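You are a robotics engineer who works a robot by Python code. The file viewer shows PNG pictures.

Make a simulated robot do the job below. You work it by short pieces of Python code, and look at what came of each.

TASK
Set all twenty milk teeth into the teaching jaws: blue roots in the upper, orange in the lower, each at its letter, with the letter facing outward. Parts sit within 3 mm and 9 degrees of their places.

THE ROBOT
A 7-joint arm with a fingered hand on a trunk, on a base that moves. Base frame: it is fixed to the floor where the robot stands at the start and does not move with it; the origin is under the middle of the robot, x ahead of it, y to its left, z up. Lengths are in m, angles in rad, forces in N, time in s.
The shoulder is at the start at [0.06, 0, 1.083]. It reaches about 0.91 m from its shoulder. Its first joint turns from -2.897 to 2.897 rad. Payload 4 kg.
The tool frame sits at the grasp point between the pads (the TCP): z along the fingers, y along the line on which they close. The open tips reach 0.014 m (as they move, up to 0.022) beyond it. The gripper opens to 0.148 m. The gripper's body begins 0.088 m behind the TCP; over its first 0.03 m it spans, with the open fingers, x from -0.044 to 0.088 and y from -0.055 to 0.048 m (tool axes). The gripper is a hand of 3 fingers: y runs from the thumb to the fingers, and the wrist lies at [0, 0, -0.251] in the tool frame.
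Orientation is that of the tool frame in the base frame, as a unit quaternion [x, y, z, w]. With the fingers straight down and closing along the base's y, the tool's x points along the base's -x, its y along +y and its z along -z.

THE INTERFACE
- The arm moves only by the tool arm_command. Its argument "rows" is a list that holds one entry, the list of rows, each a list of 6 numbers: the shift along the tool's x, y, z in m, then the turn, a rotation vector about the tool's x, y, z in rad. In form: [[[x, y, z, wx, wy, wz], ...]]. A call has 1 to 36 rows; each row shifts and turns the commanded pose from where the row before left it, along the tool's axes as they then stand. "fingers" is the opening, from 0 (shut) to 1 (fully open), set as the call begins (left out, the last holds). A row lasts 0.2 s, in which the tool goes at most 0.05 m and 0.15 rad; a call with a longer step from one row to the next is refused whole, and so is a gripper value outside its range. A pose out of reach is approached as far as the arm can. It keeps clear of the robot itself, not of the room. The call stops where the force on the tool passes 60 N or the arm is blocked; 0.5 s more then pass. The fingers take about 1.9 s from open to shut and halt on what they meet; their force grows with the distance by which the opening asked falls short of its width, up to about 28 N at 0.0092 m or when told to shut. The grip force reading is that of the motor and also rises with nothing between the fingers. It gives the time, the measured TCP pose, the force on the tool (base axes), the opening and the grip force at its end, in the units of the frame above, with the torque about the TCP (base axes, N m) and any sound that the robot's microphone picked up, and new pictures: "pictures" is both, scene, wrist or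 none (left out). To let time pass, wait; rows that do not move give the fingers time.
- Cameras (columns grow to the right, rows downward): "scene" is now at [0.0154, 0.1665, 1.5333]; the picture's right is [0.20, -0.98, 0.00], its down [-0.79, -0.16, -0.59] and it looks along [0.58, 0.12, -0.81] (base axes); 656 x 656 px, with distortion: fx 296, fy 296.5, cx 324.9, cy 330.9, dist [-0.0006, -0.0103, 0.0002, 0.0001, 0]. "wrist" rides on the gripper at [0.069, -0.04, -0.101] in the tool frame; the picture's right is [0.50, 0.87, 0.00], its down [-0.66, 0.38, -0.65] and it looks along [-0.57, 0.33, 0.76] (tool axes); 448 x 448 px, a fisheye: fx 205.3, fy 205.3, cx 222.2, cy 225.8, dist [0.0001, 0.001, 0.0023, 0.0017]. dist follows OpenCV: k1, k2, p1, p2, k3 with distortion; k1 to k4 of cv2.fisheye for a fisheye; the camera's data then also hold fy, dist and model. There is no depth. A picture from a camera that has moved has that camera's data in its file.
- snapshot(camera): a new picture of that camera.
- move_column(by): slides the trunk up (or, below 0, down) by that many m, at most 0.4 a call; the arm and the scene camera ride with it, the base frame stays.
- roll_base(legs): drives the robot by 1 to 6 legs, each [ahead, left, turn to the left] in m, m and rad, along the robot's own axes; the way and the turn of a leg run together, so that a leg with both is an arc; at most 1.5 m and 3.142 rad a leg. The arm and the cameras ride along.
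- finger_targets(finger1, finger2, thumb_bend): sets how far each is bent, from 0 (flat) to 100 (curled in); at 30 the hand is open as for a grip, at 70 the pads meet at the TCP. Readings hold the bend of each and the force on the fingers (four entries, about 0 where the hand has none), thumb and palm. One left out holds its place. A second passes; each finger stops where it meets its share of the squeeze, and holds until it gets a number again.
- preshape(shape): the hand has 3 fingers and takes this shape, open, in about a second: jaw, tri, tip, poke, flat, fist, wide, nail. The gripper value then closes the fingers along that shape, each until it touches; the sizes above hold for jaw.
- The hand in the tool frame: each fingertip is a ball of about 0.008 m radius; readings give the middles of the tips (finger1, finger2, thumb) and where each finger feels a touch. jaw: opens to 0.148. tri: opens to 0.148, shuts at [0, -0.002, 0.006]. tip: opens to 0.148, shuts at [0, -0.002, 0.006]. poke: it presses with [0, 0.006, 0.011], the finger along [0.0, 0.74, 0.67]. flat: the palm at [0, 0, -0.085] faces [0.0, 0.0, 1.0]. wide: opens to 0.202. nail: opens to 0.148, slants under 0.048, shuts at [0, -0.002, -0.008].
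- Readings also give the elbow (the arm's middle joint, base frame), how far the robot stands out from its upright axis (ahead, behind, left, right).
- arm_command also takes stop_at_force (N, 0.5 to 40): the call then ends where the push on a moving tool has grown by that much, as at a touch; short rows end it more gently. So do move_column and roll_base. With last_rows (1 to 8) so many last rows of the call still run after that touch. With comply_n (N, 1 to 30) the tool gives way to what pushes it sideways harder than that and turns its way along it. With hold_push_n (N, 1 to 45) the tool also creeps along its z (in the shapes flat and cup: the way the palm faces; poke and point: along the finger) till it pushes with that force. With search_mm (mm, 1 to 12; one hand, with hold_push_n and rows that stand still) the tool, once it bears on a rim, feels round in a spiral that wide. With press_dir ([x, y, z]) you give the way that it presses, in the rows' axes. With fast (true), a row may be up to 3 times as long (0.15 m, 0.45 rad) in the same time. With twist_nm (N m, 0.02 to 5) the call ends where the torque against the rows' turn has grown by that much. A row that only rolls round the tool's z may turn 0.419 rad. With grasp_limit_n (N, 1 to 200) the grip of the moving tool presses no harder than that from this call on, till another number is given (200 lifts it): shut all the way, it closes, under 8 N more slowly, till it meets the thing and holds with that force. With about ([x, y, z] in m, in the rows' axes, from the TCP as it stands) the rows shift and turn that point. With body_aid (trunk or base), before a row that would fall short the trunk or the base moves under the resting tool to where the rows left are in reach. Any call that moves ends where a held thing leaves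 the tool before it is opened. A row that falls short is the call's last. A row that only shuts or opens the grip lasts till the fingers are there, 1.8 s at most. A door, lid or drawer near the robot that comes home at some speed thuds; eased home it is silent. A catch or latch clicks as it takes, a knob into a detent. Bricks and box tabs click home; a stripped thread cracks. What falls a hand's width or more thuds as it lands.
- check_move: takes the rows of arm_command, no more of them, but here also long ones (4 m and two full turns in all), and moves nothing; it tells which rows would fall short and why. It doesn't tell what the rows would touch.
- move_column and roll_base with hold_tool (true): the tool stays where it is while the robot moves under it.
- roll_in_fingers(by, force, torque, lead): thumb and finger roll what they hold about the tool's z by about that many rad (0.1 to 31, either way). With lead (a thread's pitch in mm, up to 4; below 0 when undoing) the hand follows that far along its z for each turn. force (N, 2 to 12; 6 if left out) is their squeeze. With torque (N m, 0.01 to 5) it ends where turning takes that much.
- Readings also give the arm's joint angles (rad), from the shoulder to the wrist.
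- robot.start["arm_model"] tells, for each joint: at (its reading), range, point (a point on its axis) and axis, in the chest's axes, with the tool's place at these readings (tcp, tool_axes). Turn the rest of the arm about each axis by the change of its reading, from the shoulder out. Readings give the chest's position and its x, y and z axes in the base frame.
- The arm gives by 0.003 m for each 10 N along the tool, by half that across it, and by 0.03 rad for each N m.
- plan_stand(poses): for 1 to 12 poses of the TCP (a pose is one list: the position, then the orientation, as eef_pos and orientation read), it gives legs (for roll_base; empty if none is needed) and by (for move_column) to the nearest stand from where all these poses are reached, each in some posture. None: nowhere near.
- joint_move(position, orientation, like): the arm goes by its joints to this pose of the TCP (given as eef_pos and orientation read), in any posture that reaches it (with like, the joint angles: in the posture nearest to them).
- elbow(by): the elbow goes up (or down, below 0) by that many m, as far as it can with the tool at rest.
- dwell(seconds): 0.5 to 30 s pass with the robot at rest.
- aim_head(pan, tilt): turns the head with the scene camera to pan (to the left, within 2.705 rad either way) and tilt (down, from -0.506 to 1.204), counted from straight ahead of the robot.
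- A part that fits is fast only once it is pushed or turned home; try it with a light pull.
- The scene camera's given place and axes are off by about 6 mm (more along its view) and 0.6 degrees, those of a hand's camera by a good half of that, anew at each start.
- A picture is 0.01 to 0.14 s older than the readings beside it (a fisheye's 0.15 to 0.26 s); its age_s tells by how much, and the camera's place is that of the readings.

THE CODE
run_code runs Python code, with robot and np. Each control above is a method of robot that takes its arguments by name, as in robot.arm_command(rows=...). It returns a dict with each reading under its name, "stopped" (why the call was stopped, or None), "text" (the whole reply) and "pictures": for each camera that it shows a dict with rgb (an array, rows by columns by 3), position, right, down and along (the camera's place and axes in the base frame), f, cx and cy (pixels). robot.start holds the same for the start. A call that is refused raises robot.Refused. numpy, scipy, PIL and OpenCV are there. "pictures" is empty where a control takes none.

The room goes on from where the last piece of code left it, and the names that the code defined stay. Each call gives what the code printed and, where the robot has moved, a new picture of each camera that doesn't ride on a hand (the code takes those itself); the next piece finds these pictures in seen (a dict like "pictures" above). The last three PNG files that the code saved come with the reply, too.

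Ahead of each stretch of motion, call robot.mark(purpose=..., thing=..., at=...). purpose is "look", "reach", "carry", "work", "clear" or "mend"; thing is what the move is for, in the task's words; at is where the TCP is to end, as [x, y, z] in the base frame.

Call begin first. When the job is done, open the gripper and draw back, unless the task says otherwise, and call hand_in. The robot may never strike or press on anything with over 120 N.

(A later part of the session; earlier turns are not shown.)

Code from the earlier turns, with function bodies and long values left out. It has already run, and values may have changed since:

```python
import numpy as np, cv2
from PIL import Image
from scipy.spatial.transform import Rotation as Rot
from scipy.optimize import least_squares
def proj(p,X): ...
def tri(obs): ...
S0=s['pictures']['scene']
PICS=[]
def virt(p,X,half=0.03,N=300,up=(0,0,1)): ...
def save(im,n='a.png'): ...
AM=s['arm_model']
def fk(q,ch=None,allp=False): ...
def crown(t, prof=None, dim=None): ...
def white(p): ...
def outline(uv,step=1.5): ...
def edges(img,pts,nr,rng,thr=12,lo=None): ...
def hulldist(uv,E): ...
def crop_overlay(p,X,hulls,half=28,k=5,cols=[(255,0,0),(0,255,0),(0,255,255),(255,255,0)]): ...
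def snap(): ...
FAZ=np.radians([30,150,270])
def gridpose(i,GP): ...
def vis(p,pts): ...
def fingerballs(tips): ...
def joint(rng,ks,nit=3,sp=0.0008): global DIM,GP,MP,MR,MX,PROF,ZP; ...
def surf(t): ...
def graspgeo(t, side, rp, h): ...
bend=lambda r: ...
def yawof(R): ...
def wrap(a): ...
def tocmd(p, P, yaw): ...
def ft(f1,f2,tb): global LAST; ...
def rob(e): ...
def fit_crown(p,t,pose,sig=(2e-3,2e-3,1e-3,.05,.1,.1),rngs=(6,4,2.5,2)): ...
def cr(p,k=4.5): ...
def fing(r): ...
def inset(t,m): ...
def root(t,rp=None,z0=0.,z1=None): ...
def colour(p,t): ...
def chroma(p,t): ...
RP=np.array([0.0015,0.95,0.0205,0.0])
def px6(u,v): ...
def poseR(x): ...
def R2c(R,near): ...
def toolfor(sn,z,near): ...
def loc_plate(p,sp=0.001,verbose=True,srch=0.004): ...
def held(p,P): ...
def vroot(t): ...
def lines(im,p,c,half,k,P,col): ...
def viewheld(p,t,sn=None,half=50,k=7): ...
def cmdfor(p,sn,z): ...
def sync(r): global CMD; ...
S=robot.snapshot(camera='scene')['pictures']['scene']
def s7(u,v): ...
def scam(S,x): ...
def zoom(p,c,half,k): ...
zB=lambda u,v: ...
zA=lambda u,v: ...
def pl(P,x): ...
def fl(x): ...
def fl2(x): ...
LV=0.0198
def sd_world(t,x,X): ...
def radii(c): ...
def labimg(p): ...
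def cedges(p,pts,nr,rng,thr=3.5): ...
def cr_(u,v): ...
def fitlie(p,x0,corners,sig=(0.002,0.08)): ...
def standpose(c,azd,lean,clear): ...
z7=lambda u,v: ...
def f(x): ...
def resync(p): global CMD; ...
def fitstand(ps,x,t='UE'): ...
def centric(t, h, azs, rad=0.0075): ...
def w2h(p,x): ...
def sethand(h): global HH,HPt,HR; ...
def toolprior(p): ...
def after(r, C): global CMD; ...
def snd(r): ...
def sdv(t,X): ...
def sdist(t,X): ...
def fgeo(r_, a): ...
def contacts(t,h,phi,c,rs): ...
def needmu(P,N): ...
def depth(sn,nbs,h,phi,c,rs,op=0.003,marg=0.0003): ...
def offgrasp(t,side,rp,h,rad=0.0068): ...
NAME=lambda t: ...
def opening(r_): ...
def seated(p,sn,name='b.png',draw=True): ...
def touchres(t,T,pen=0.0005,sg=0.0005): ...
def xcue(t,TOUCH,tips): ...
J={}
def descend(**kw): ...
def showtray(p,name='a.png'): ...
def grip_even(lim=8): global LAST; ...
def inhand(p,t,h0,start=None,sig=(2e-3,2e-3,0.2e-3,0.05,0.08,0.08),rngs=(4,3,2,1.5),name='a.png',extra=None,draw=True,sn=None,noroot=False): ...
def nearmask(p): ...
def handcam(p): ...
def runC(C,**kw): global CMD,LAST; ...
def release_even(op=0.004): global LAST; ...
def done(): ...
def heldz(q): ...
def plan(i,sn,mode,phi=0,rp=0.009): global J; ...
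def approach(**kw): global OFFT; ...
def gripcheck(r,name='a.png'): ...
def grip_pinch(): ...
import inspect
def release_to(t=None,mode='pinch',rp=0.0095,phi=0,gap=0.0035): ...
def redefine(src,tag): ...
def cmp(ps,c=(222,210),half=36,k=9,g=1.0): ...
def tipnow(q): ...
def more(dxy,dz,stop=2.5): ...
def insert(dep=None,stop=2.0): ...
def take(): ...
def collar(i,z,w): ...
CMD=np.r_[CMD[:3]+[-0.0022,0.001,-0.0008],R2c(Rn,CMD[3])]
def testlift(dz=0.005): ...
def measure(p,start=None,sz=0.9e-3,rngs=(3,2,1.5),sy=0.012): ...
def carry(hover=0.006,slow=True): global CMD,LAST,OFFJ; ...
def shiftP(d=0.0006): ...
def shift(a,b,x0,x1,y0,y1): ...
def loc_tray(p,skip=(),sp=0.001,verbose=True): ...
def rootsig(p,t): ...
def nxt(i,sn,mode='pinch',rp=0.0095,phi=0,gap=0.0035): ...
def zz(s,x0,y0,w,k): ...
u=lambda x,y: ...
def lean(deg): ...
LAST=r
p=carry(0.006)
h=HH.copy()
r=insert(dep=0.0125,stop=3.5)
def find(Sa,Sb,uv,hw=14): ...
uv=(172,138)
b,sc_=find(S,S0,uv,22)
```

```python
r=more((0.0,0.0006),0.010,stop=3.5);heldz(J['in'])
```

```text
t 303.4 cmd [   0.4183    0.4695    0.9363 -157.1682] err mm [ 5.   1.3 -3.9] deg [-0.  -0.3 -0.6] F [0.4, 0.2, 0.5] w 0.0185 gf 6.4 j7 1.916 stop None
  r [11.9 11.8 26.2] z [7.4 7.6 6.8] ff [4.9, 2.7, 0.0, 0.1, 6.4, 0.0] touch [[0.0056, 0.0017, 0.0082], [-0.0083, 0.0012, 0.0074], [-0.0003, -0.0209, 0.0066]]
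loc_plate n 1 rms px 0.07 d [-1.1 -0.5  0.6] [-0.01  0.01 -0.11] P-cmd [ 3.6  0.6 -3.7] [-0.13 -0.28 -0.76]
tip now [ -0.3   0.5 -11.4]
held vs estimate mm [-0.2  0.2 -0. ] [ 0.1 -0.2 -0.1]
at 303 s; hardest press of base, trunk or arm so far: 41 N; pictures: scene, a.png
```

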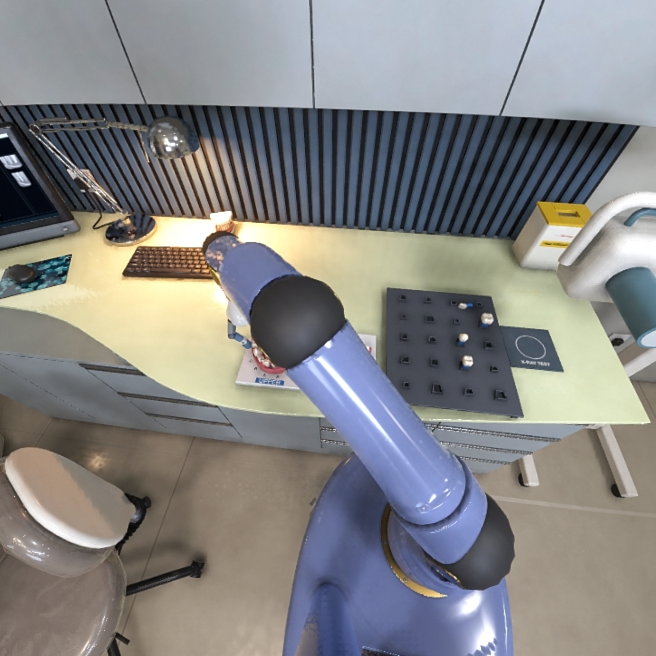

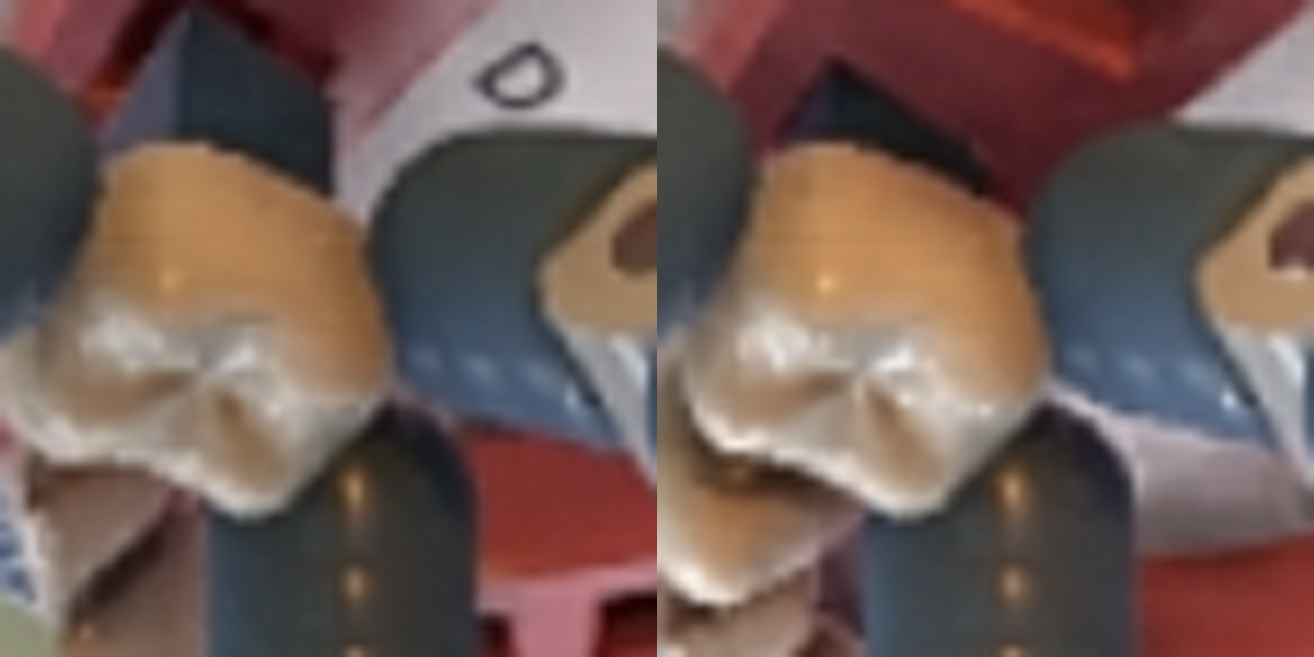

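```python
redefine(inspect.getsource(approach).replace("hv=np.r_[P[:2]-OFFT[:2],0.962-zo,J['psi'],0,0]","hv=np.r_[P[:2]-OFFT[:2],0.962-OFFT[2],R2c(J.get('R',Ryaw(J['psi'])),J['psi'])]"),'approach5')
d=release_to('UE',rp=0.0125,gap=0.004);Image.open('b.png').save('c.png')
if -0.003<d[2]<0.0018:
    plan(7,'UEl','pinch',rp=0.0125);lean(10);p=approach();showtray(p,'b.png');print([l for l in LAST['text'].split('\n') if 'lean' in l],fk(LAST['joint angles'],allp=True)[2][4:].round(3))
```

```text
next [39.5 16.5 16.5] min [34. 14. 14.]
t 304.7 r [18.4 16.2 40.3] z [6.7 5.2 5.8] ff [0.0, 0.1, 0.1, 0.1, 0.0, 0.1] gf 0.1 F [-1.0, 0.7, 0.0] None
seat UDl d mm [0.1 0.  0.3] deg [0.2 0.  0.3] n 100
UEl from 7 pinch c [-13.9   0. ] rs [35.5 12.5 12.5] psi -85.8 neighbours ['UDl'] depth 18.0
t 308.6 cmd [  0.6163  -0.087    0.9629 -85.8236] err mm [ 1.6 -2.1 -2.2] deg [-0.1 -0.6 -0.4] F [-0.4, -0.2, -0.5] w 0.0359 gf 0.1 j7 -0.298 stop None
loc_tray n 2 rms px 0.48 d [ 0.1  0.1 -1.7] [-0.1  -0.07 -0.07] edge 0.27 P-cmd [ 0.9 -1.8 -2.7] -0.57
[] [[ 0.431  0.018  1.314]
 [ 0.612 -0.045  1.207]
 [ 0.613 -0.057  1.138]]
at 309 s; hardest press of base, trunk or arm so far: 41 N; pictures: scene, c.png, b.png
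```

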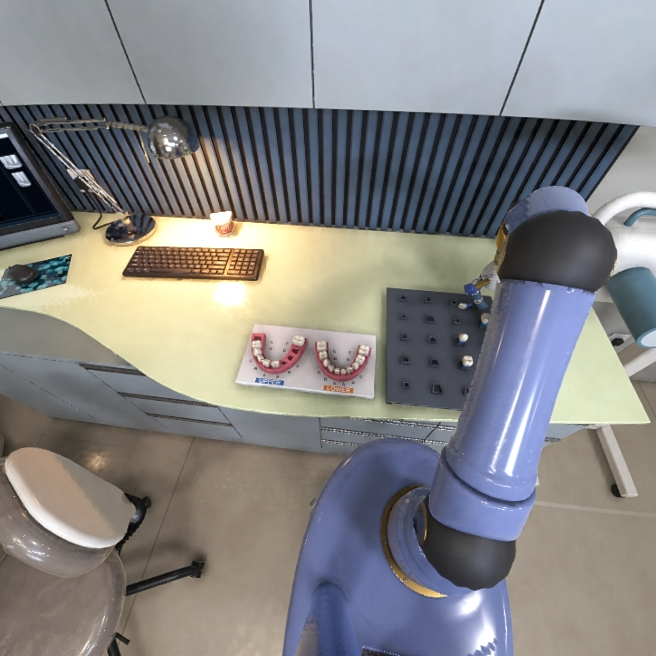

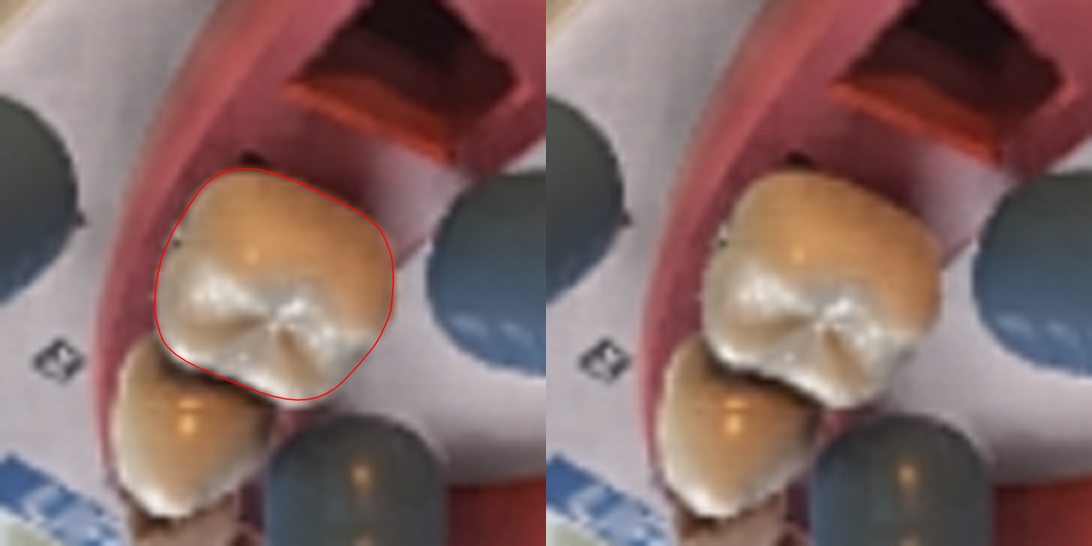

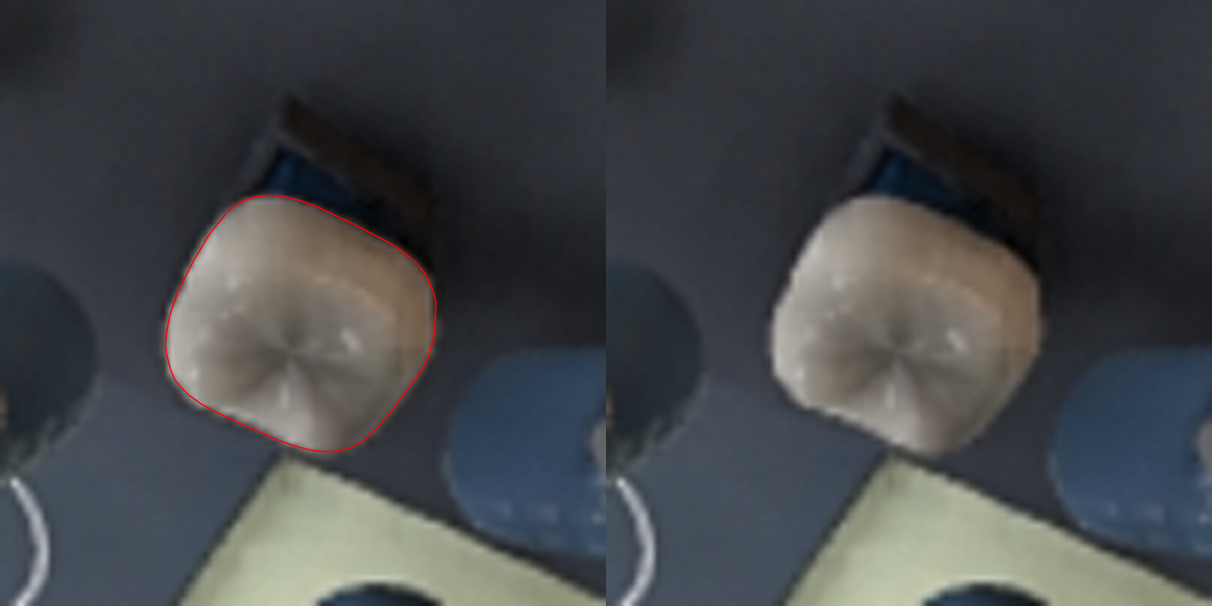

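```python
def grip_pinch(th=0.0055):
    th=0.0068 if J['t'][1] in 'DE' else th
    return ft(bend(J['rs'][1]-0.0035),bend(J['rs'][2]-0.0035),bend(J['rs'][0]-th))
ok=take();print(J['touch'],[l for l in LAST['text'].split('\n') if 'lean' in l])
r=testlift(0.006);cmp([J['held'],J['lift']],c=(210,200),half=44,k=7)
```

```text
t 309.7 cmd [  0.6169  -0.086    0.9366 -85.1963] err mm [ 2.  -1.3 -2.2] deg [ 0.2 -0.5 -0.5] F [0.4, 0.2, -1.0] w 0.0359 gf 0.0 j7 -0.321 stop None
  r [16.7 16.2 40.3] z [6.2 5.2 5.8] ff [0.0, 0.0, 0.0, 0.1, 0.0, 0.0] touch None
loc_tray n 2 rms px 0.46 d [ 0.1 -0.3 -1.4] [-0.1  -0.09  0.11] edge 0.3 P-cmd [ 1.8 -1.2 -2.2] -0.49
tooth in hand frame [ -1.2 -14.3 -14.7] (picture only [ -1.  -14.8 -15. ] ) planned [  0.  -13.9 -14.5]
t 311.0 r [13.1 13.4 31. ] z [7.4 8.  6.8] ff [3.1, 3.2, 0.0, 0.1, 7.1, 0.0] gf 6.7 F [-0.4, 0.4, 1.8] None
  normal slopes deg [ 2. -6.  1.]
inhand d [ 0.1  1.4 -0.4] yaw,tilts [ 0.5 -5.5  1.1] tip d [-0.3 -0.6 -0.3] n 95 0 rms 0.41 None cue [ 0.2 -1.8]
grip ok False
[[[0.0068, 0.0015, 0.0076], [-0.0094, 0.0022, 0.0074], [0.0003, -0.0253, 0.0069]]] []
t 312.1 cmd [  0.6169  -0.086    0.9426 -85.1963] err mm [ 0.8 -2.  -3. ] deg [ 0.2 -0.7 -0.5] F [1.1, 0.5, 0.5] w 0.0243 gf 6.9 j7 -0.321 stop None
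  r [11.5 13.4 31.5] z [6.3 8.  6.1] ff [3.8, 3.7, 0.0, 0.1, 6.3, 0.0] touch [[0.0067, 0.0009, 0.0084], [-0.009, 0.0006, 0.0069], [0.0004, -0.0258, 0.0069]]
inhand d [ 0.2  1.3 -0.5] yaw,tilts [ 0.5 -5.5  1.3] tip d [-0.3 -0.7 -0.4] n 91 0 rms 0.41 None cue [-1.1 -0.9]
mean touch z [8.  7.2 6.9]
at 312 s; hardest press of base, trunk or arm so far: 41 N; pictures: scene, a.png, b.png
```

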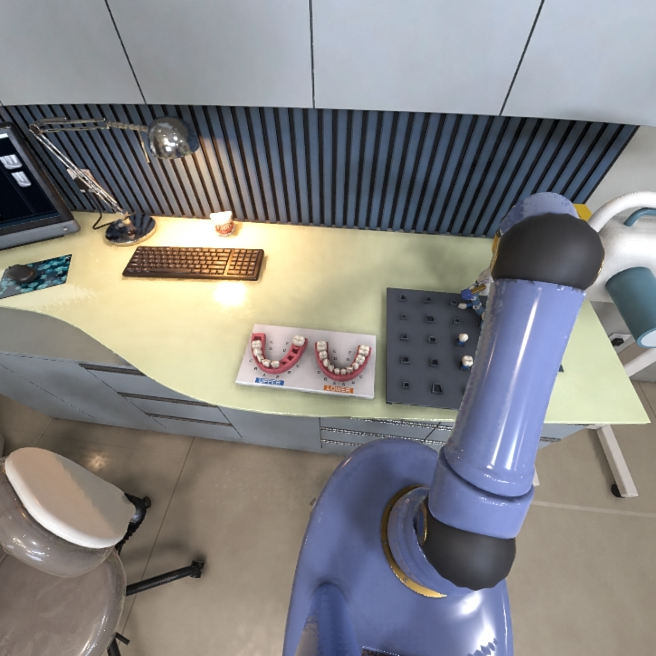

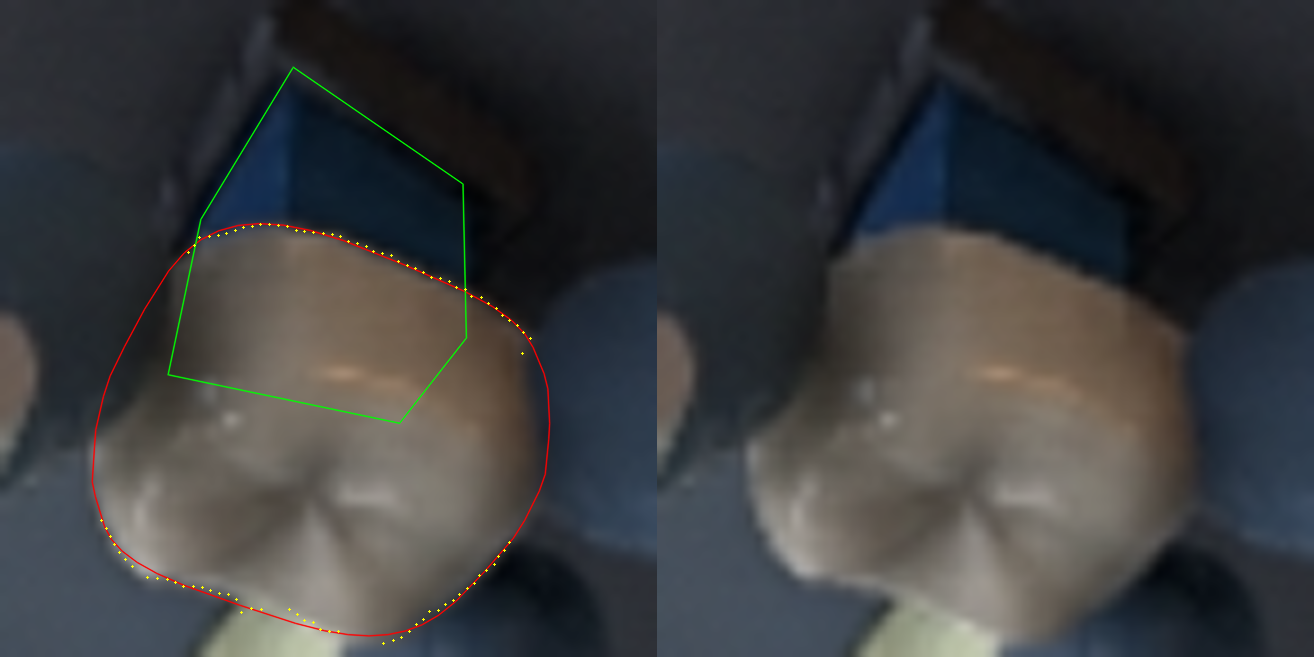

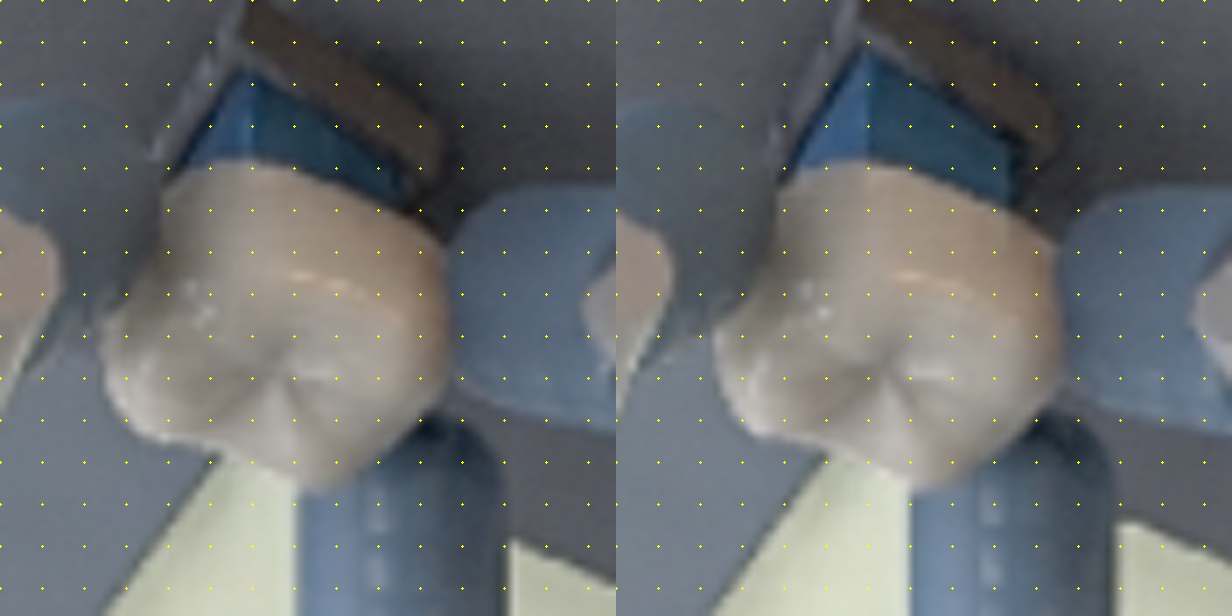

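```python
p=carry(0.006);print([l for l in LAST['text'].split('\n') if 'lean' in l])
if p is not None: cmp([J['lift'],p],c=(210,200),half=44,k=7)
```

```text
t 317.0 cmd [   0.443     0.474     0.9546 -166.4919] err mm [ 4.6  0.8 -4.1] deg [ 0.1 -0.3 -0.4] F [0.4, 0.9, -0.4] w 0.0243 gf 6.7 j7 2.039 stop None
  r [11.5 13.4 30.3] z [6.3 8.  6.5] ff [3.8, 3.5, 0.1, 0.1, 6.4, 0.0] touch [[0.0072, 0.0012, 0.0088], [-0.0095, 0.0014, 0.0076], [0.0001, -0.0261, 0.0067]]
loc_plate n 1 rms px 0.08 d [-1.2  0.2  0.5] [-0.    0.01 -0.09] P-cmd [ 4.2  0.2 -4.1] [-0.03 -0.27 -0.57]
inhand d [-0.3  1.  -0. ] yaw,tilts [-0.9 -6.6  1.8] tip d [-0.9 -1.4  0.2] n 84 65 rms 0.47 0.34 cue [-1.5 -1.4]
tip [1.5 0.9 5.5] crown [ 1.3  0.4 26. ]
[]
at 317 s; hardest press of base, trunk or arm so far: 41 N; pictures: scene, a.png, b.png
```

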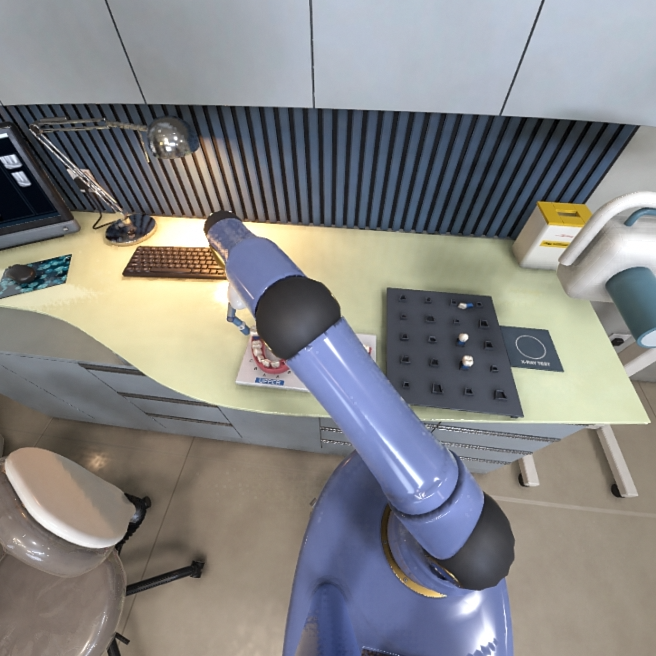

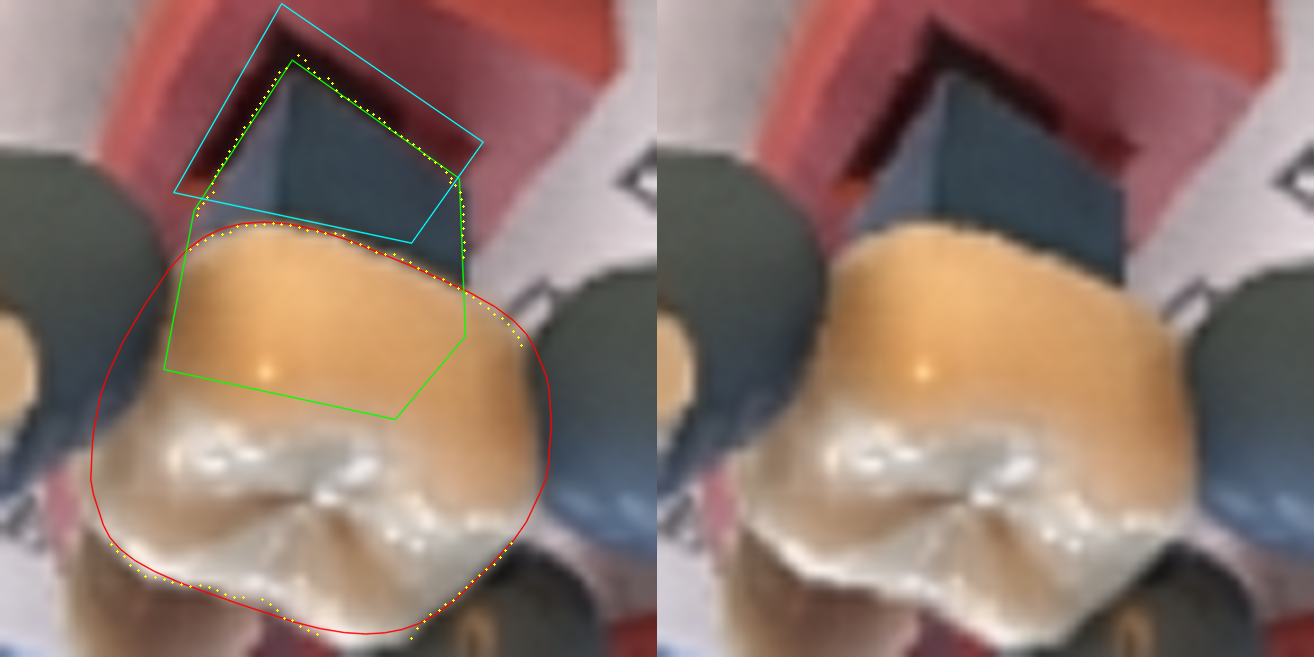

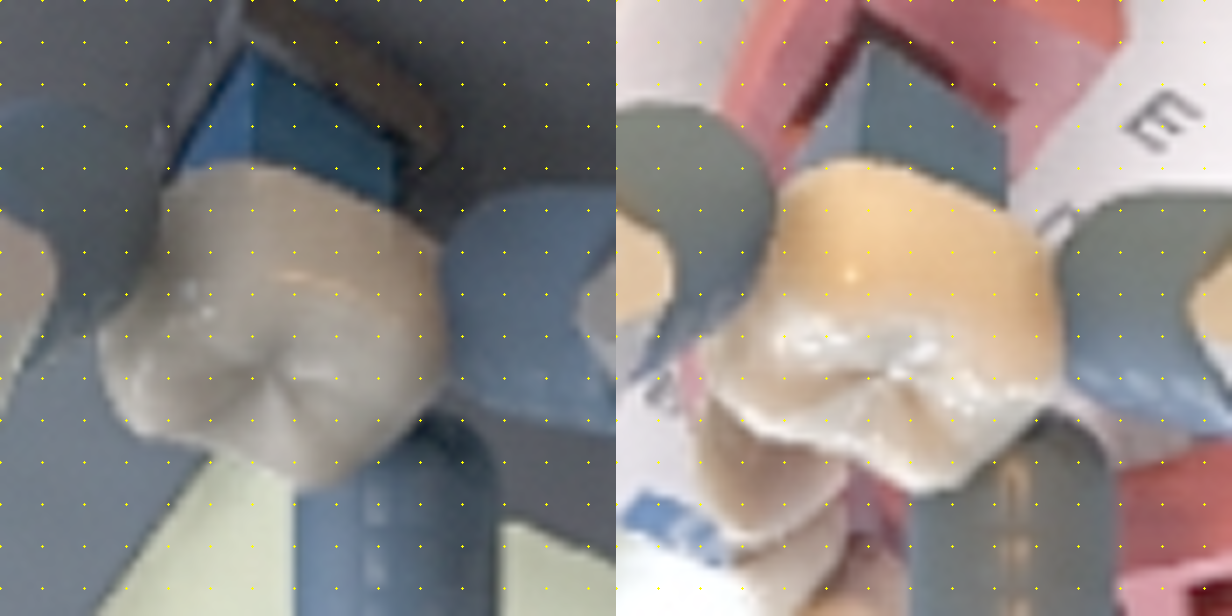

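```python
redefine(inspect.getsource(inhand).replace("(t[0]=='U' or rg>2)","rg>2"),'inhand4')
measure(J['over']);Image.open('a.png').save('b.png')
r=insert(dep=0.0125,stop=3.5)
```

```text
inhand d [-0.1  1.1 -0.2] yaw,tilts [-0.6 -6.   1.4] tip d [-0.5 -1.  -0. ] n 82 55 rms 0.45 0.25 cue [-1.3 -1.2]
tip [1.2 0.4 5.4] crown [ 1.1  0.2 25.9]
t 319.6 cmd [   0.4421    0.4738    0.9368 -164.7263] err mm [ 4.9  1.  -4.3] deg [ 0.  -0.7 -0.4] F [0.0, 0.4, -0.4] w 0.0243 gf 7.1 j7 2.014 stop None
  r [11.5 13.  32.4] z [6.3 8.6 5.8] ff [3.7, 3.5, 0.0, 0.1, 6.7, 0.0] touch [[0.0064, 0.001, 0.0071], [-0.0095, 0.0008, 0.0073], [0.0, -0.0262, 0.007]]
loc_plate n 0 rms px None d [0. 0. 0.] [0. 0. 0.] P-cmd [ 5.4  0.7 -4.2] [ 0.1  -0.71 -0.43]
tip now [  1.2   0.4 -12.6]
held vs estimate mm [ 0.2 -0.  -0.9] [0.4 0.3 0.8]
at 320 s; hardest press of base, trunk or arm so far: 41 N; pictures: scene, b.png, a.png
```

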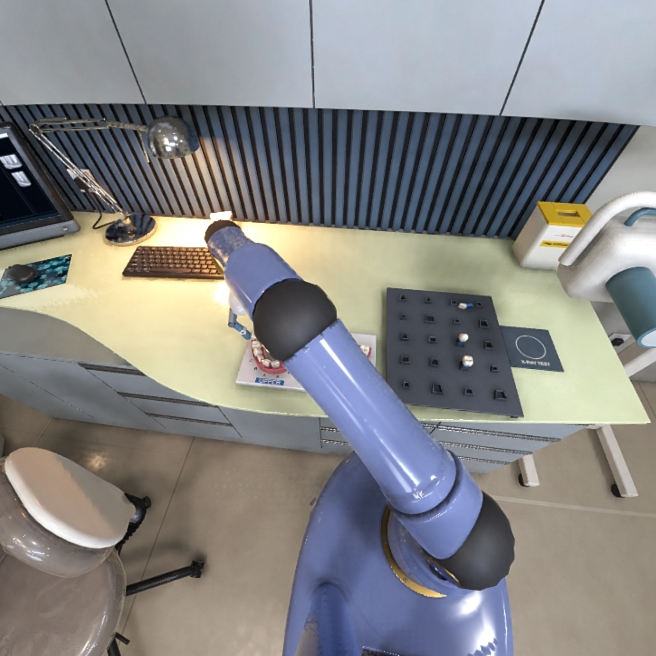

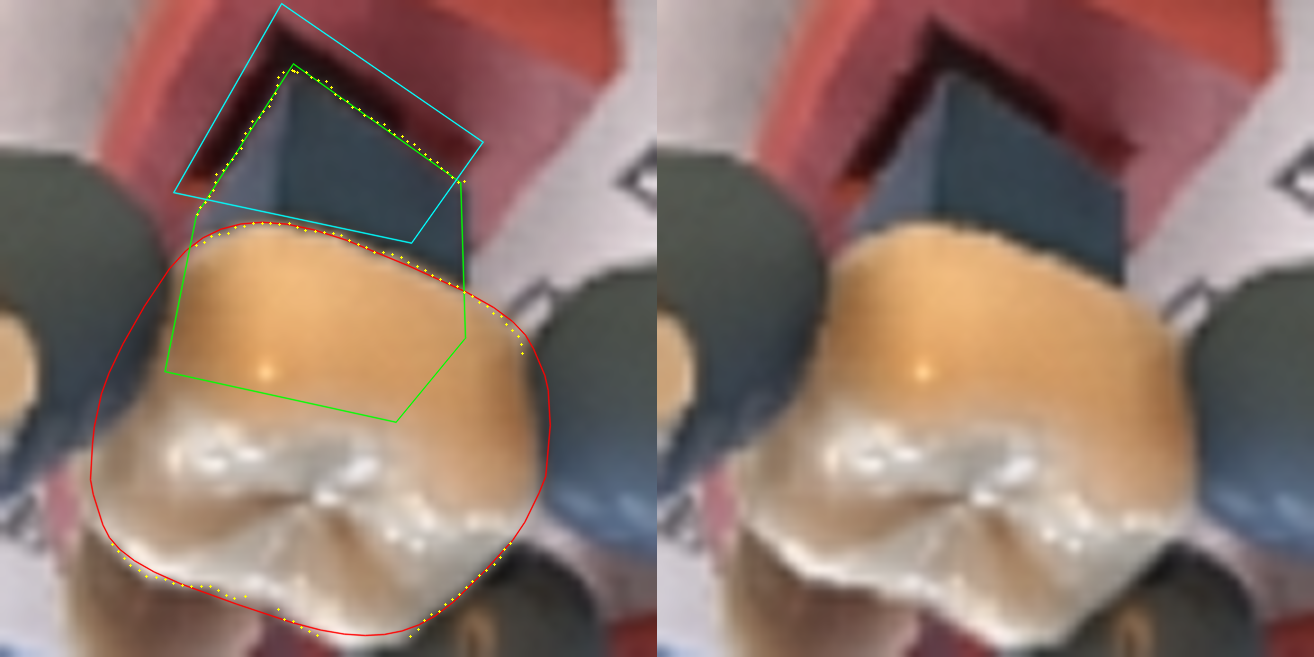

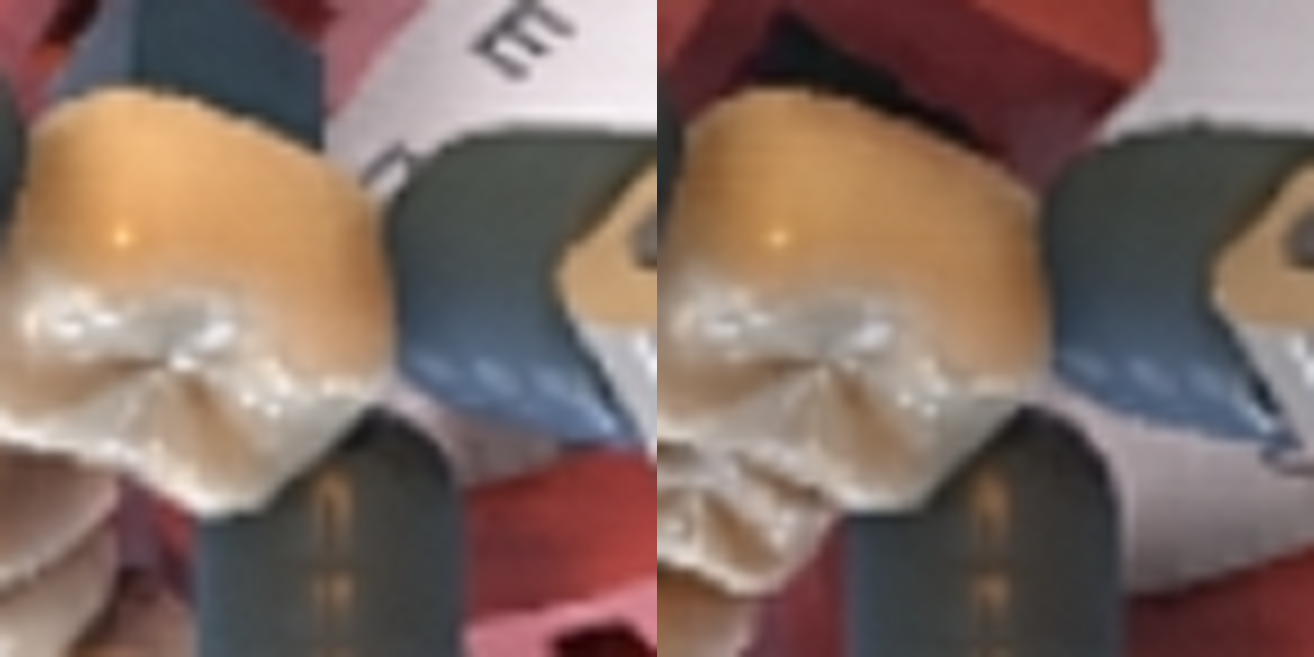

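```python
XL=np.array([0.655,-0.045,0.906])
cand=[]
for k,p in enumerate(PICS):
    if k<72 or 'P' not in p: continue
    uv=proj(p,XL+np.array([[0,0.018,0],[0,0,0],[0,-0.018,0]]));D=np.linalg.norm(XL-p['position'])
    if D<0.26 and np.linalg.norm(uv-224,axis=1).max()<205: cand.append((k,round(D,3),int(vis(p,uv).sum()),p['position'].round(3).tolist()))
print(cand)
ks=[c[0] for c in cand if c[2]>=2][:12]
ims=[cv2.putText((255*(virt(PICS[k],XL,half=0.03,N=300,up=(0,1,0))/255.)**0.7).astype(np.uint8),str(k),(5,20),0,0.7,(255,255,0),2) for k in ks]
while len(ims)%4: ims.append(ims[0]*0)
save(np.vstack([np.hstack(ims[i:i+4]) for i in range(0,len(ims),4)]),'a.png')
for h in (0.0056,0.007):
    c,rs=offgrasp('UC',1,0.0095,h,0.0072);print('UC both',depth('UCr',['UBr','UDr'],h,0,c,rs))
for h in (0.0075,0.0085):
    c,rs=offgrasp('UD',1,0.0095,h,0.0072);print('UD both',depth('UDr',['UCr','UEr'],h,0,c,rs),'UD one',depth('UDr',['UEr'],h,0,c,rs))
```

```text
[(73, np.float64(0.2), 2, [0.599, 0.028, 1.084]), (74, np.float64(0.227), 1, [0.622, 0.119, 1.059]), (75, np.float64(0.207), 3, [0.625, 0.118, 1.03]), (76, np.float64(0.205), 3, [0.625, 0.118, 1.028]), (77, np.float64(0.208), 2, [0.626, 0.118, 1.032]), (82, np.float64(0.2), 0, [0.564, 0.043, 1.061]), (83, np.float64(0.178), 1, [0.561, 0.045, 1.027]), (84, np.float64(0.178), 0, [0.561, 0.044, 1.027]), (85, np.float64(0.182), 0, [0.561, 0.045, 1.033]), (89, np.float64(0.185), 1, [0.629, 0.05, 1.062]), (90, np.float64(0.157), 0, [0.631, 0.048, 1.03]), (91, np.float64(0.156), 0, [0.631, 0.049, 1.028]), (92, np.float64(0.16), 0, [0.632, 0.049, 1.034]), (93, np.float64(0.163), 0, [0.632, 0.049, 1.037]), (146, np.float64(0.241), 1, [0.561, 0.114, 1.061]), (147, np.float64(0.223), 1, [0.563, 0.114, 1.031]), (148, np.float64(0.223), 1,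 [0.562, 0.115, 1.031]), (154, np.float64(0.221), 2, [0.502, -0.022, 1.063]), (155, np.float64(0.211), 2, [0.502, -0.014, 1.049]), (156, np.float64(0.191), 1, [0.503, -0.015, 1.018]), (157, np.float64(0.192), 1, [0.503, -0.015, 1.019]), (158, np.float64(0.195), 2, [0.503, -0.015, 1.024]), (159, np.float64(0.195), 2, [0.503, -0.015, 1.024]), (164, np.float64(0.165), 3, [0.572, -0.009, 1.043]), (165, np.float64(0.144), 3, [0.573, -0.009, 1.019]), (166, np.float64(0.145), 3, [0.573, -0.009, 1.02]), (167, np.float64(0.148), 3, [0.573, -0.009, 1.024])]
UC both 0.0025000000000000126
UC both 0.004000000000000014
UD both 0.008500000000000018 UD one 0.008500000000000018
UD both 0.009500000000000019 UD one 0.009500000000000019
at 320 s; hardest press of base, trunk or arm so far: 41 N; pictures: a.png
```

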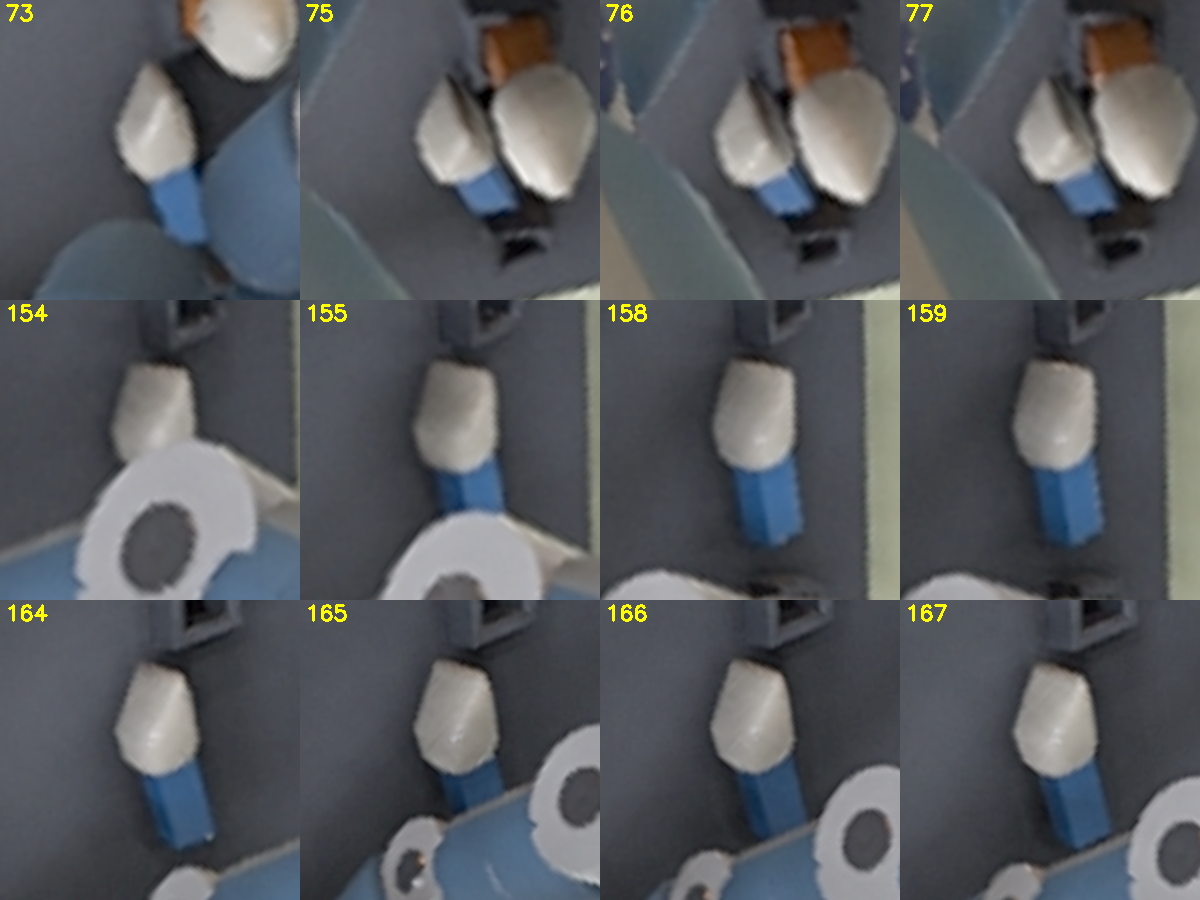

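```python
R0L=np.array([[1,0,0],[0,0,1],[0,-1,0]],float)  # columns: tooth x,y,z in the base frame
def plL(P,x): return P@(Rot.from_rotvec(x[3:6]).as_matrix()@R0L).T+x[:3]
CB=crown('UB');RB=root('UB',z0=-0.002,z1=-LV)
def fitL(ps,x,rngs=(5,4,3,2,1.5),ncam=True,sig=None,x0=None):
    x0=x.copy() if x0 is None else x0
    sig=np.array([5e-3]*3+[0.4]*3) if sig is None else sig
    y=np.r_[x,np.zeros(2*len(ps))]
    for rg in rngs:
        ED=[]
        for j,p in enumerate(ps):
            o_=y[6+2*j:8+2*j]*1e3;C=proj(p,plL(CB,y))+o_;Rr=proj(p,plL(RB,y))+o_
            pts,nr=outline(C,1.0);E1,ok=edges(white(p),pts,nr,rg,thr=10);E1=E1[ok&vis(p,pts)]
            pts,nr=outline(Rr,1.0);im=p['rgb'].astype(np.float32);E2,ok=edges(im[...,2]-im[...,0],pts,nr,rg,thr=5);E2=E2[ok&vis(p,pts)&vis(p,pts+2*nr)&(hulldist(C,pts)>1.5)]
            ED.append((E1,E2))
        def f(y):
            r_=[(y[:6]-x0)/sig,y[6:]/0.35e-3]
            for j,(p,(E1,E2)) in enumerate(zip(ps,ED)):
                o_=y[6+2*j:8+2*j]*1e3;r_+=[rob(hulldist(proj(p,plL(CB,y))+o_,E1)/0.6)*0.6,rob(hulldist(proj(p,plL(RB,y))+o_,E2)/0.5)*0.6]
            return np.concatenate(r_)
        o=least_squares(f,y,x_scale=1e-3,max_nfev=20);y=o.x
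    ims=[]
    for j,(p,(E1,E2)) in enumerate(zip(ps,ED)):
        half,k=34,5;X=y[:3];c=np.round(proj(p,X)[0]).astype(int);im=crop_overlay(p,X,[plL(CB,y),plL(RB,y)],half,k)
        for e in np.vstack([E1,E2]): cv2.circle(im,tuple(np.round((e-(c-half)+.5)*k-.5).astype(int).tolist()),1,(255,255,0),-1)
        ims.append(im)
    while len(ims)%3 and len(ims)>3: ims.append(ims[0]*0)
    save(np.vstack([np.hstack(ims[i:i+3]) for i in range(0,len(ims),3)]),'a.png')
    R=Rot.from_rotvec(y[3:6]).as_matrix()@R0L
    print('pos',y[:3].round(4),'axes',R.T.round(3).tolist(),'px off',(y[6:]*1e3).round(1),'lowest crown/root',plL(CB,y)[:,2].min().round(4),plL(root('UB'),y)[:,2].min().round(4),'top',plL(CB,y)[:,2].max().round(4))
    return y[:6]
x=np.array([0.657,-0.049,0.906,0,0,0.15])
XLy=fitL([PICS[k] for k in (73,77,158,164,167)],x)
```

```text
pos [ 0.6582 -0.0473  0.9057] axes [[0.939, 0.338, 0.072], [0.031, 0.128, -0.991], [-0.344, 0.933, 0.109]] px off [-0.4  0.1 -0.2  0.1  0.3 -0.3  0.4  0.1 -0.1  0.1] lowest crown/root 0.899 0.8985 top 0.9157
at 320 s; hardest press of base, trunk or arm so far: 41 N; pictures: a.png
```

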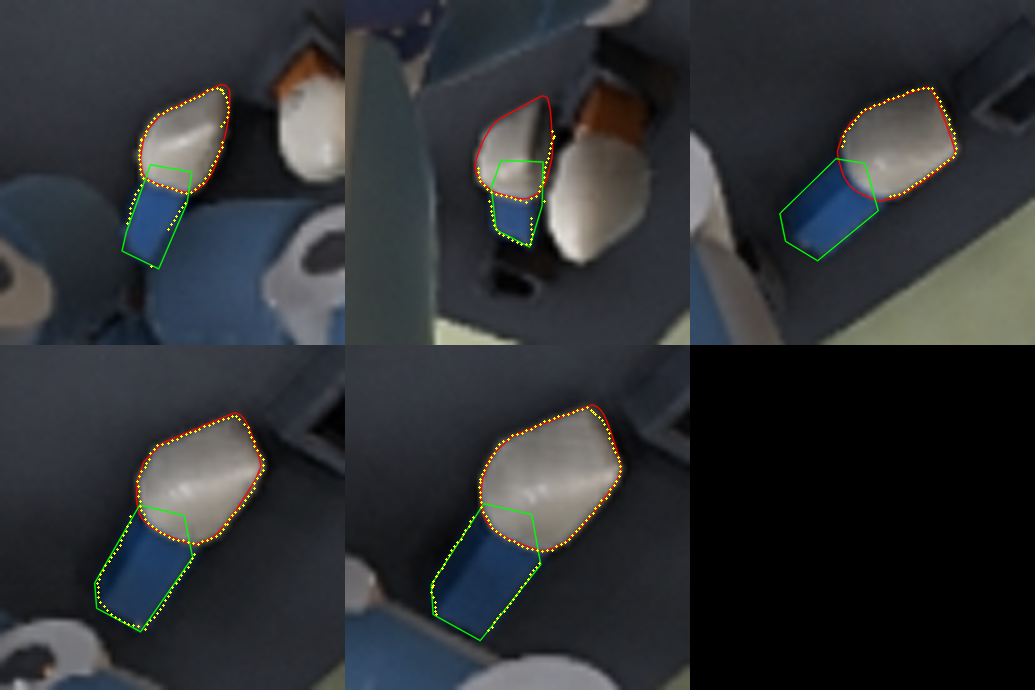

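```python
robot.mark(purpose='clear',thing=NAME('UE'),at=CMD[:3].tolist())
r=ft(bend(0.017),bend(0.017),bend(0.038));d=done()
print([ (j['range']) for j in AM['joints']] if 'joints' in AM else AM)
print(FAZ)
print({t:np.round(np.array(inset(t,RP[0]))*1e3,1) for t in('UB','LC','UC','UA')})
```

```text
t 320.7 r [16.  17.6 38.8] z [6.2 5.1 5.7] ff [0.1, 0.0, 0.0, 0.1, 0.0, 0.0] gf 0.1 F [-0.4, -0.5, 0.1] None
seat UEl d mm [-0.1  0.3 -1. ] deg [ 0.6 -0.2  0.3] n 116
{'at': [-0.87127, -0.49358, -0.96482, 1.85895, -0.40003, 1.57935, -1.60692], 'range': [[-2.86234, 2.86234], [-1.46608, 2.05949], [-2.56563, 2.56563], [0.03491, 2.56563], [-2.86234, 2.86234], [-2.00713, 2.00713], [-3.00197, 3.00197]], 'point': [[0.06, 0.0, -0.1617], [0.06, 0.0, 0.0002], [0.0292, -0.0366, 0.0891], [-0.0079, -0.1273, 0.3065], [0.0947, -0.1453, 0.341], [0.3145, -0.1533, 0.3428], [0.3145, -0.1533, 0.2728]], 'axis': [[0.0, 0.0, -1.0], [-0.7651, 0.6439, 0.0], [-0.3051, -0.3625, 0.8806], [0.0302, 0.9206, 0.3894], [0.9993, -0.0364, 0.0085], [0.0364, 0.9993, 0.0001], [-0.0001, 0.0001, -1.0]], 'slides': [False, False, False, False, False, False, False], 'tcp': [0.3144, -0.1533, 0.0921], 'tool_axes': [[-1.0, 0.0002, 0.0001], [0.0002, 1.0, 0.0001], [-0.0001, 0.0001, -1.0]]}
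[0.5236 2.618  4.7124]
{'UB': array([11.2,  6.9,  8.6]), 'LC': array([10.9,  6.7, 10.3]), 'UC': array([13.6,  8. , 12.3]), 'UA': array([13.6,  8.5, 10. ])}
at 321 s; hardest press of base, trunk or arm so far: 41 N; pictures: scene, b.png
```

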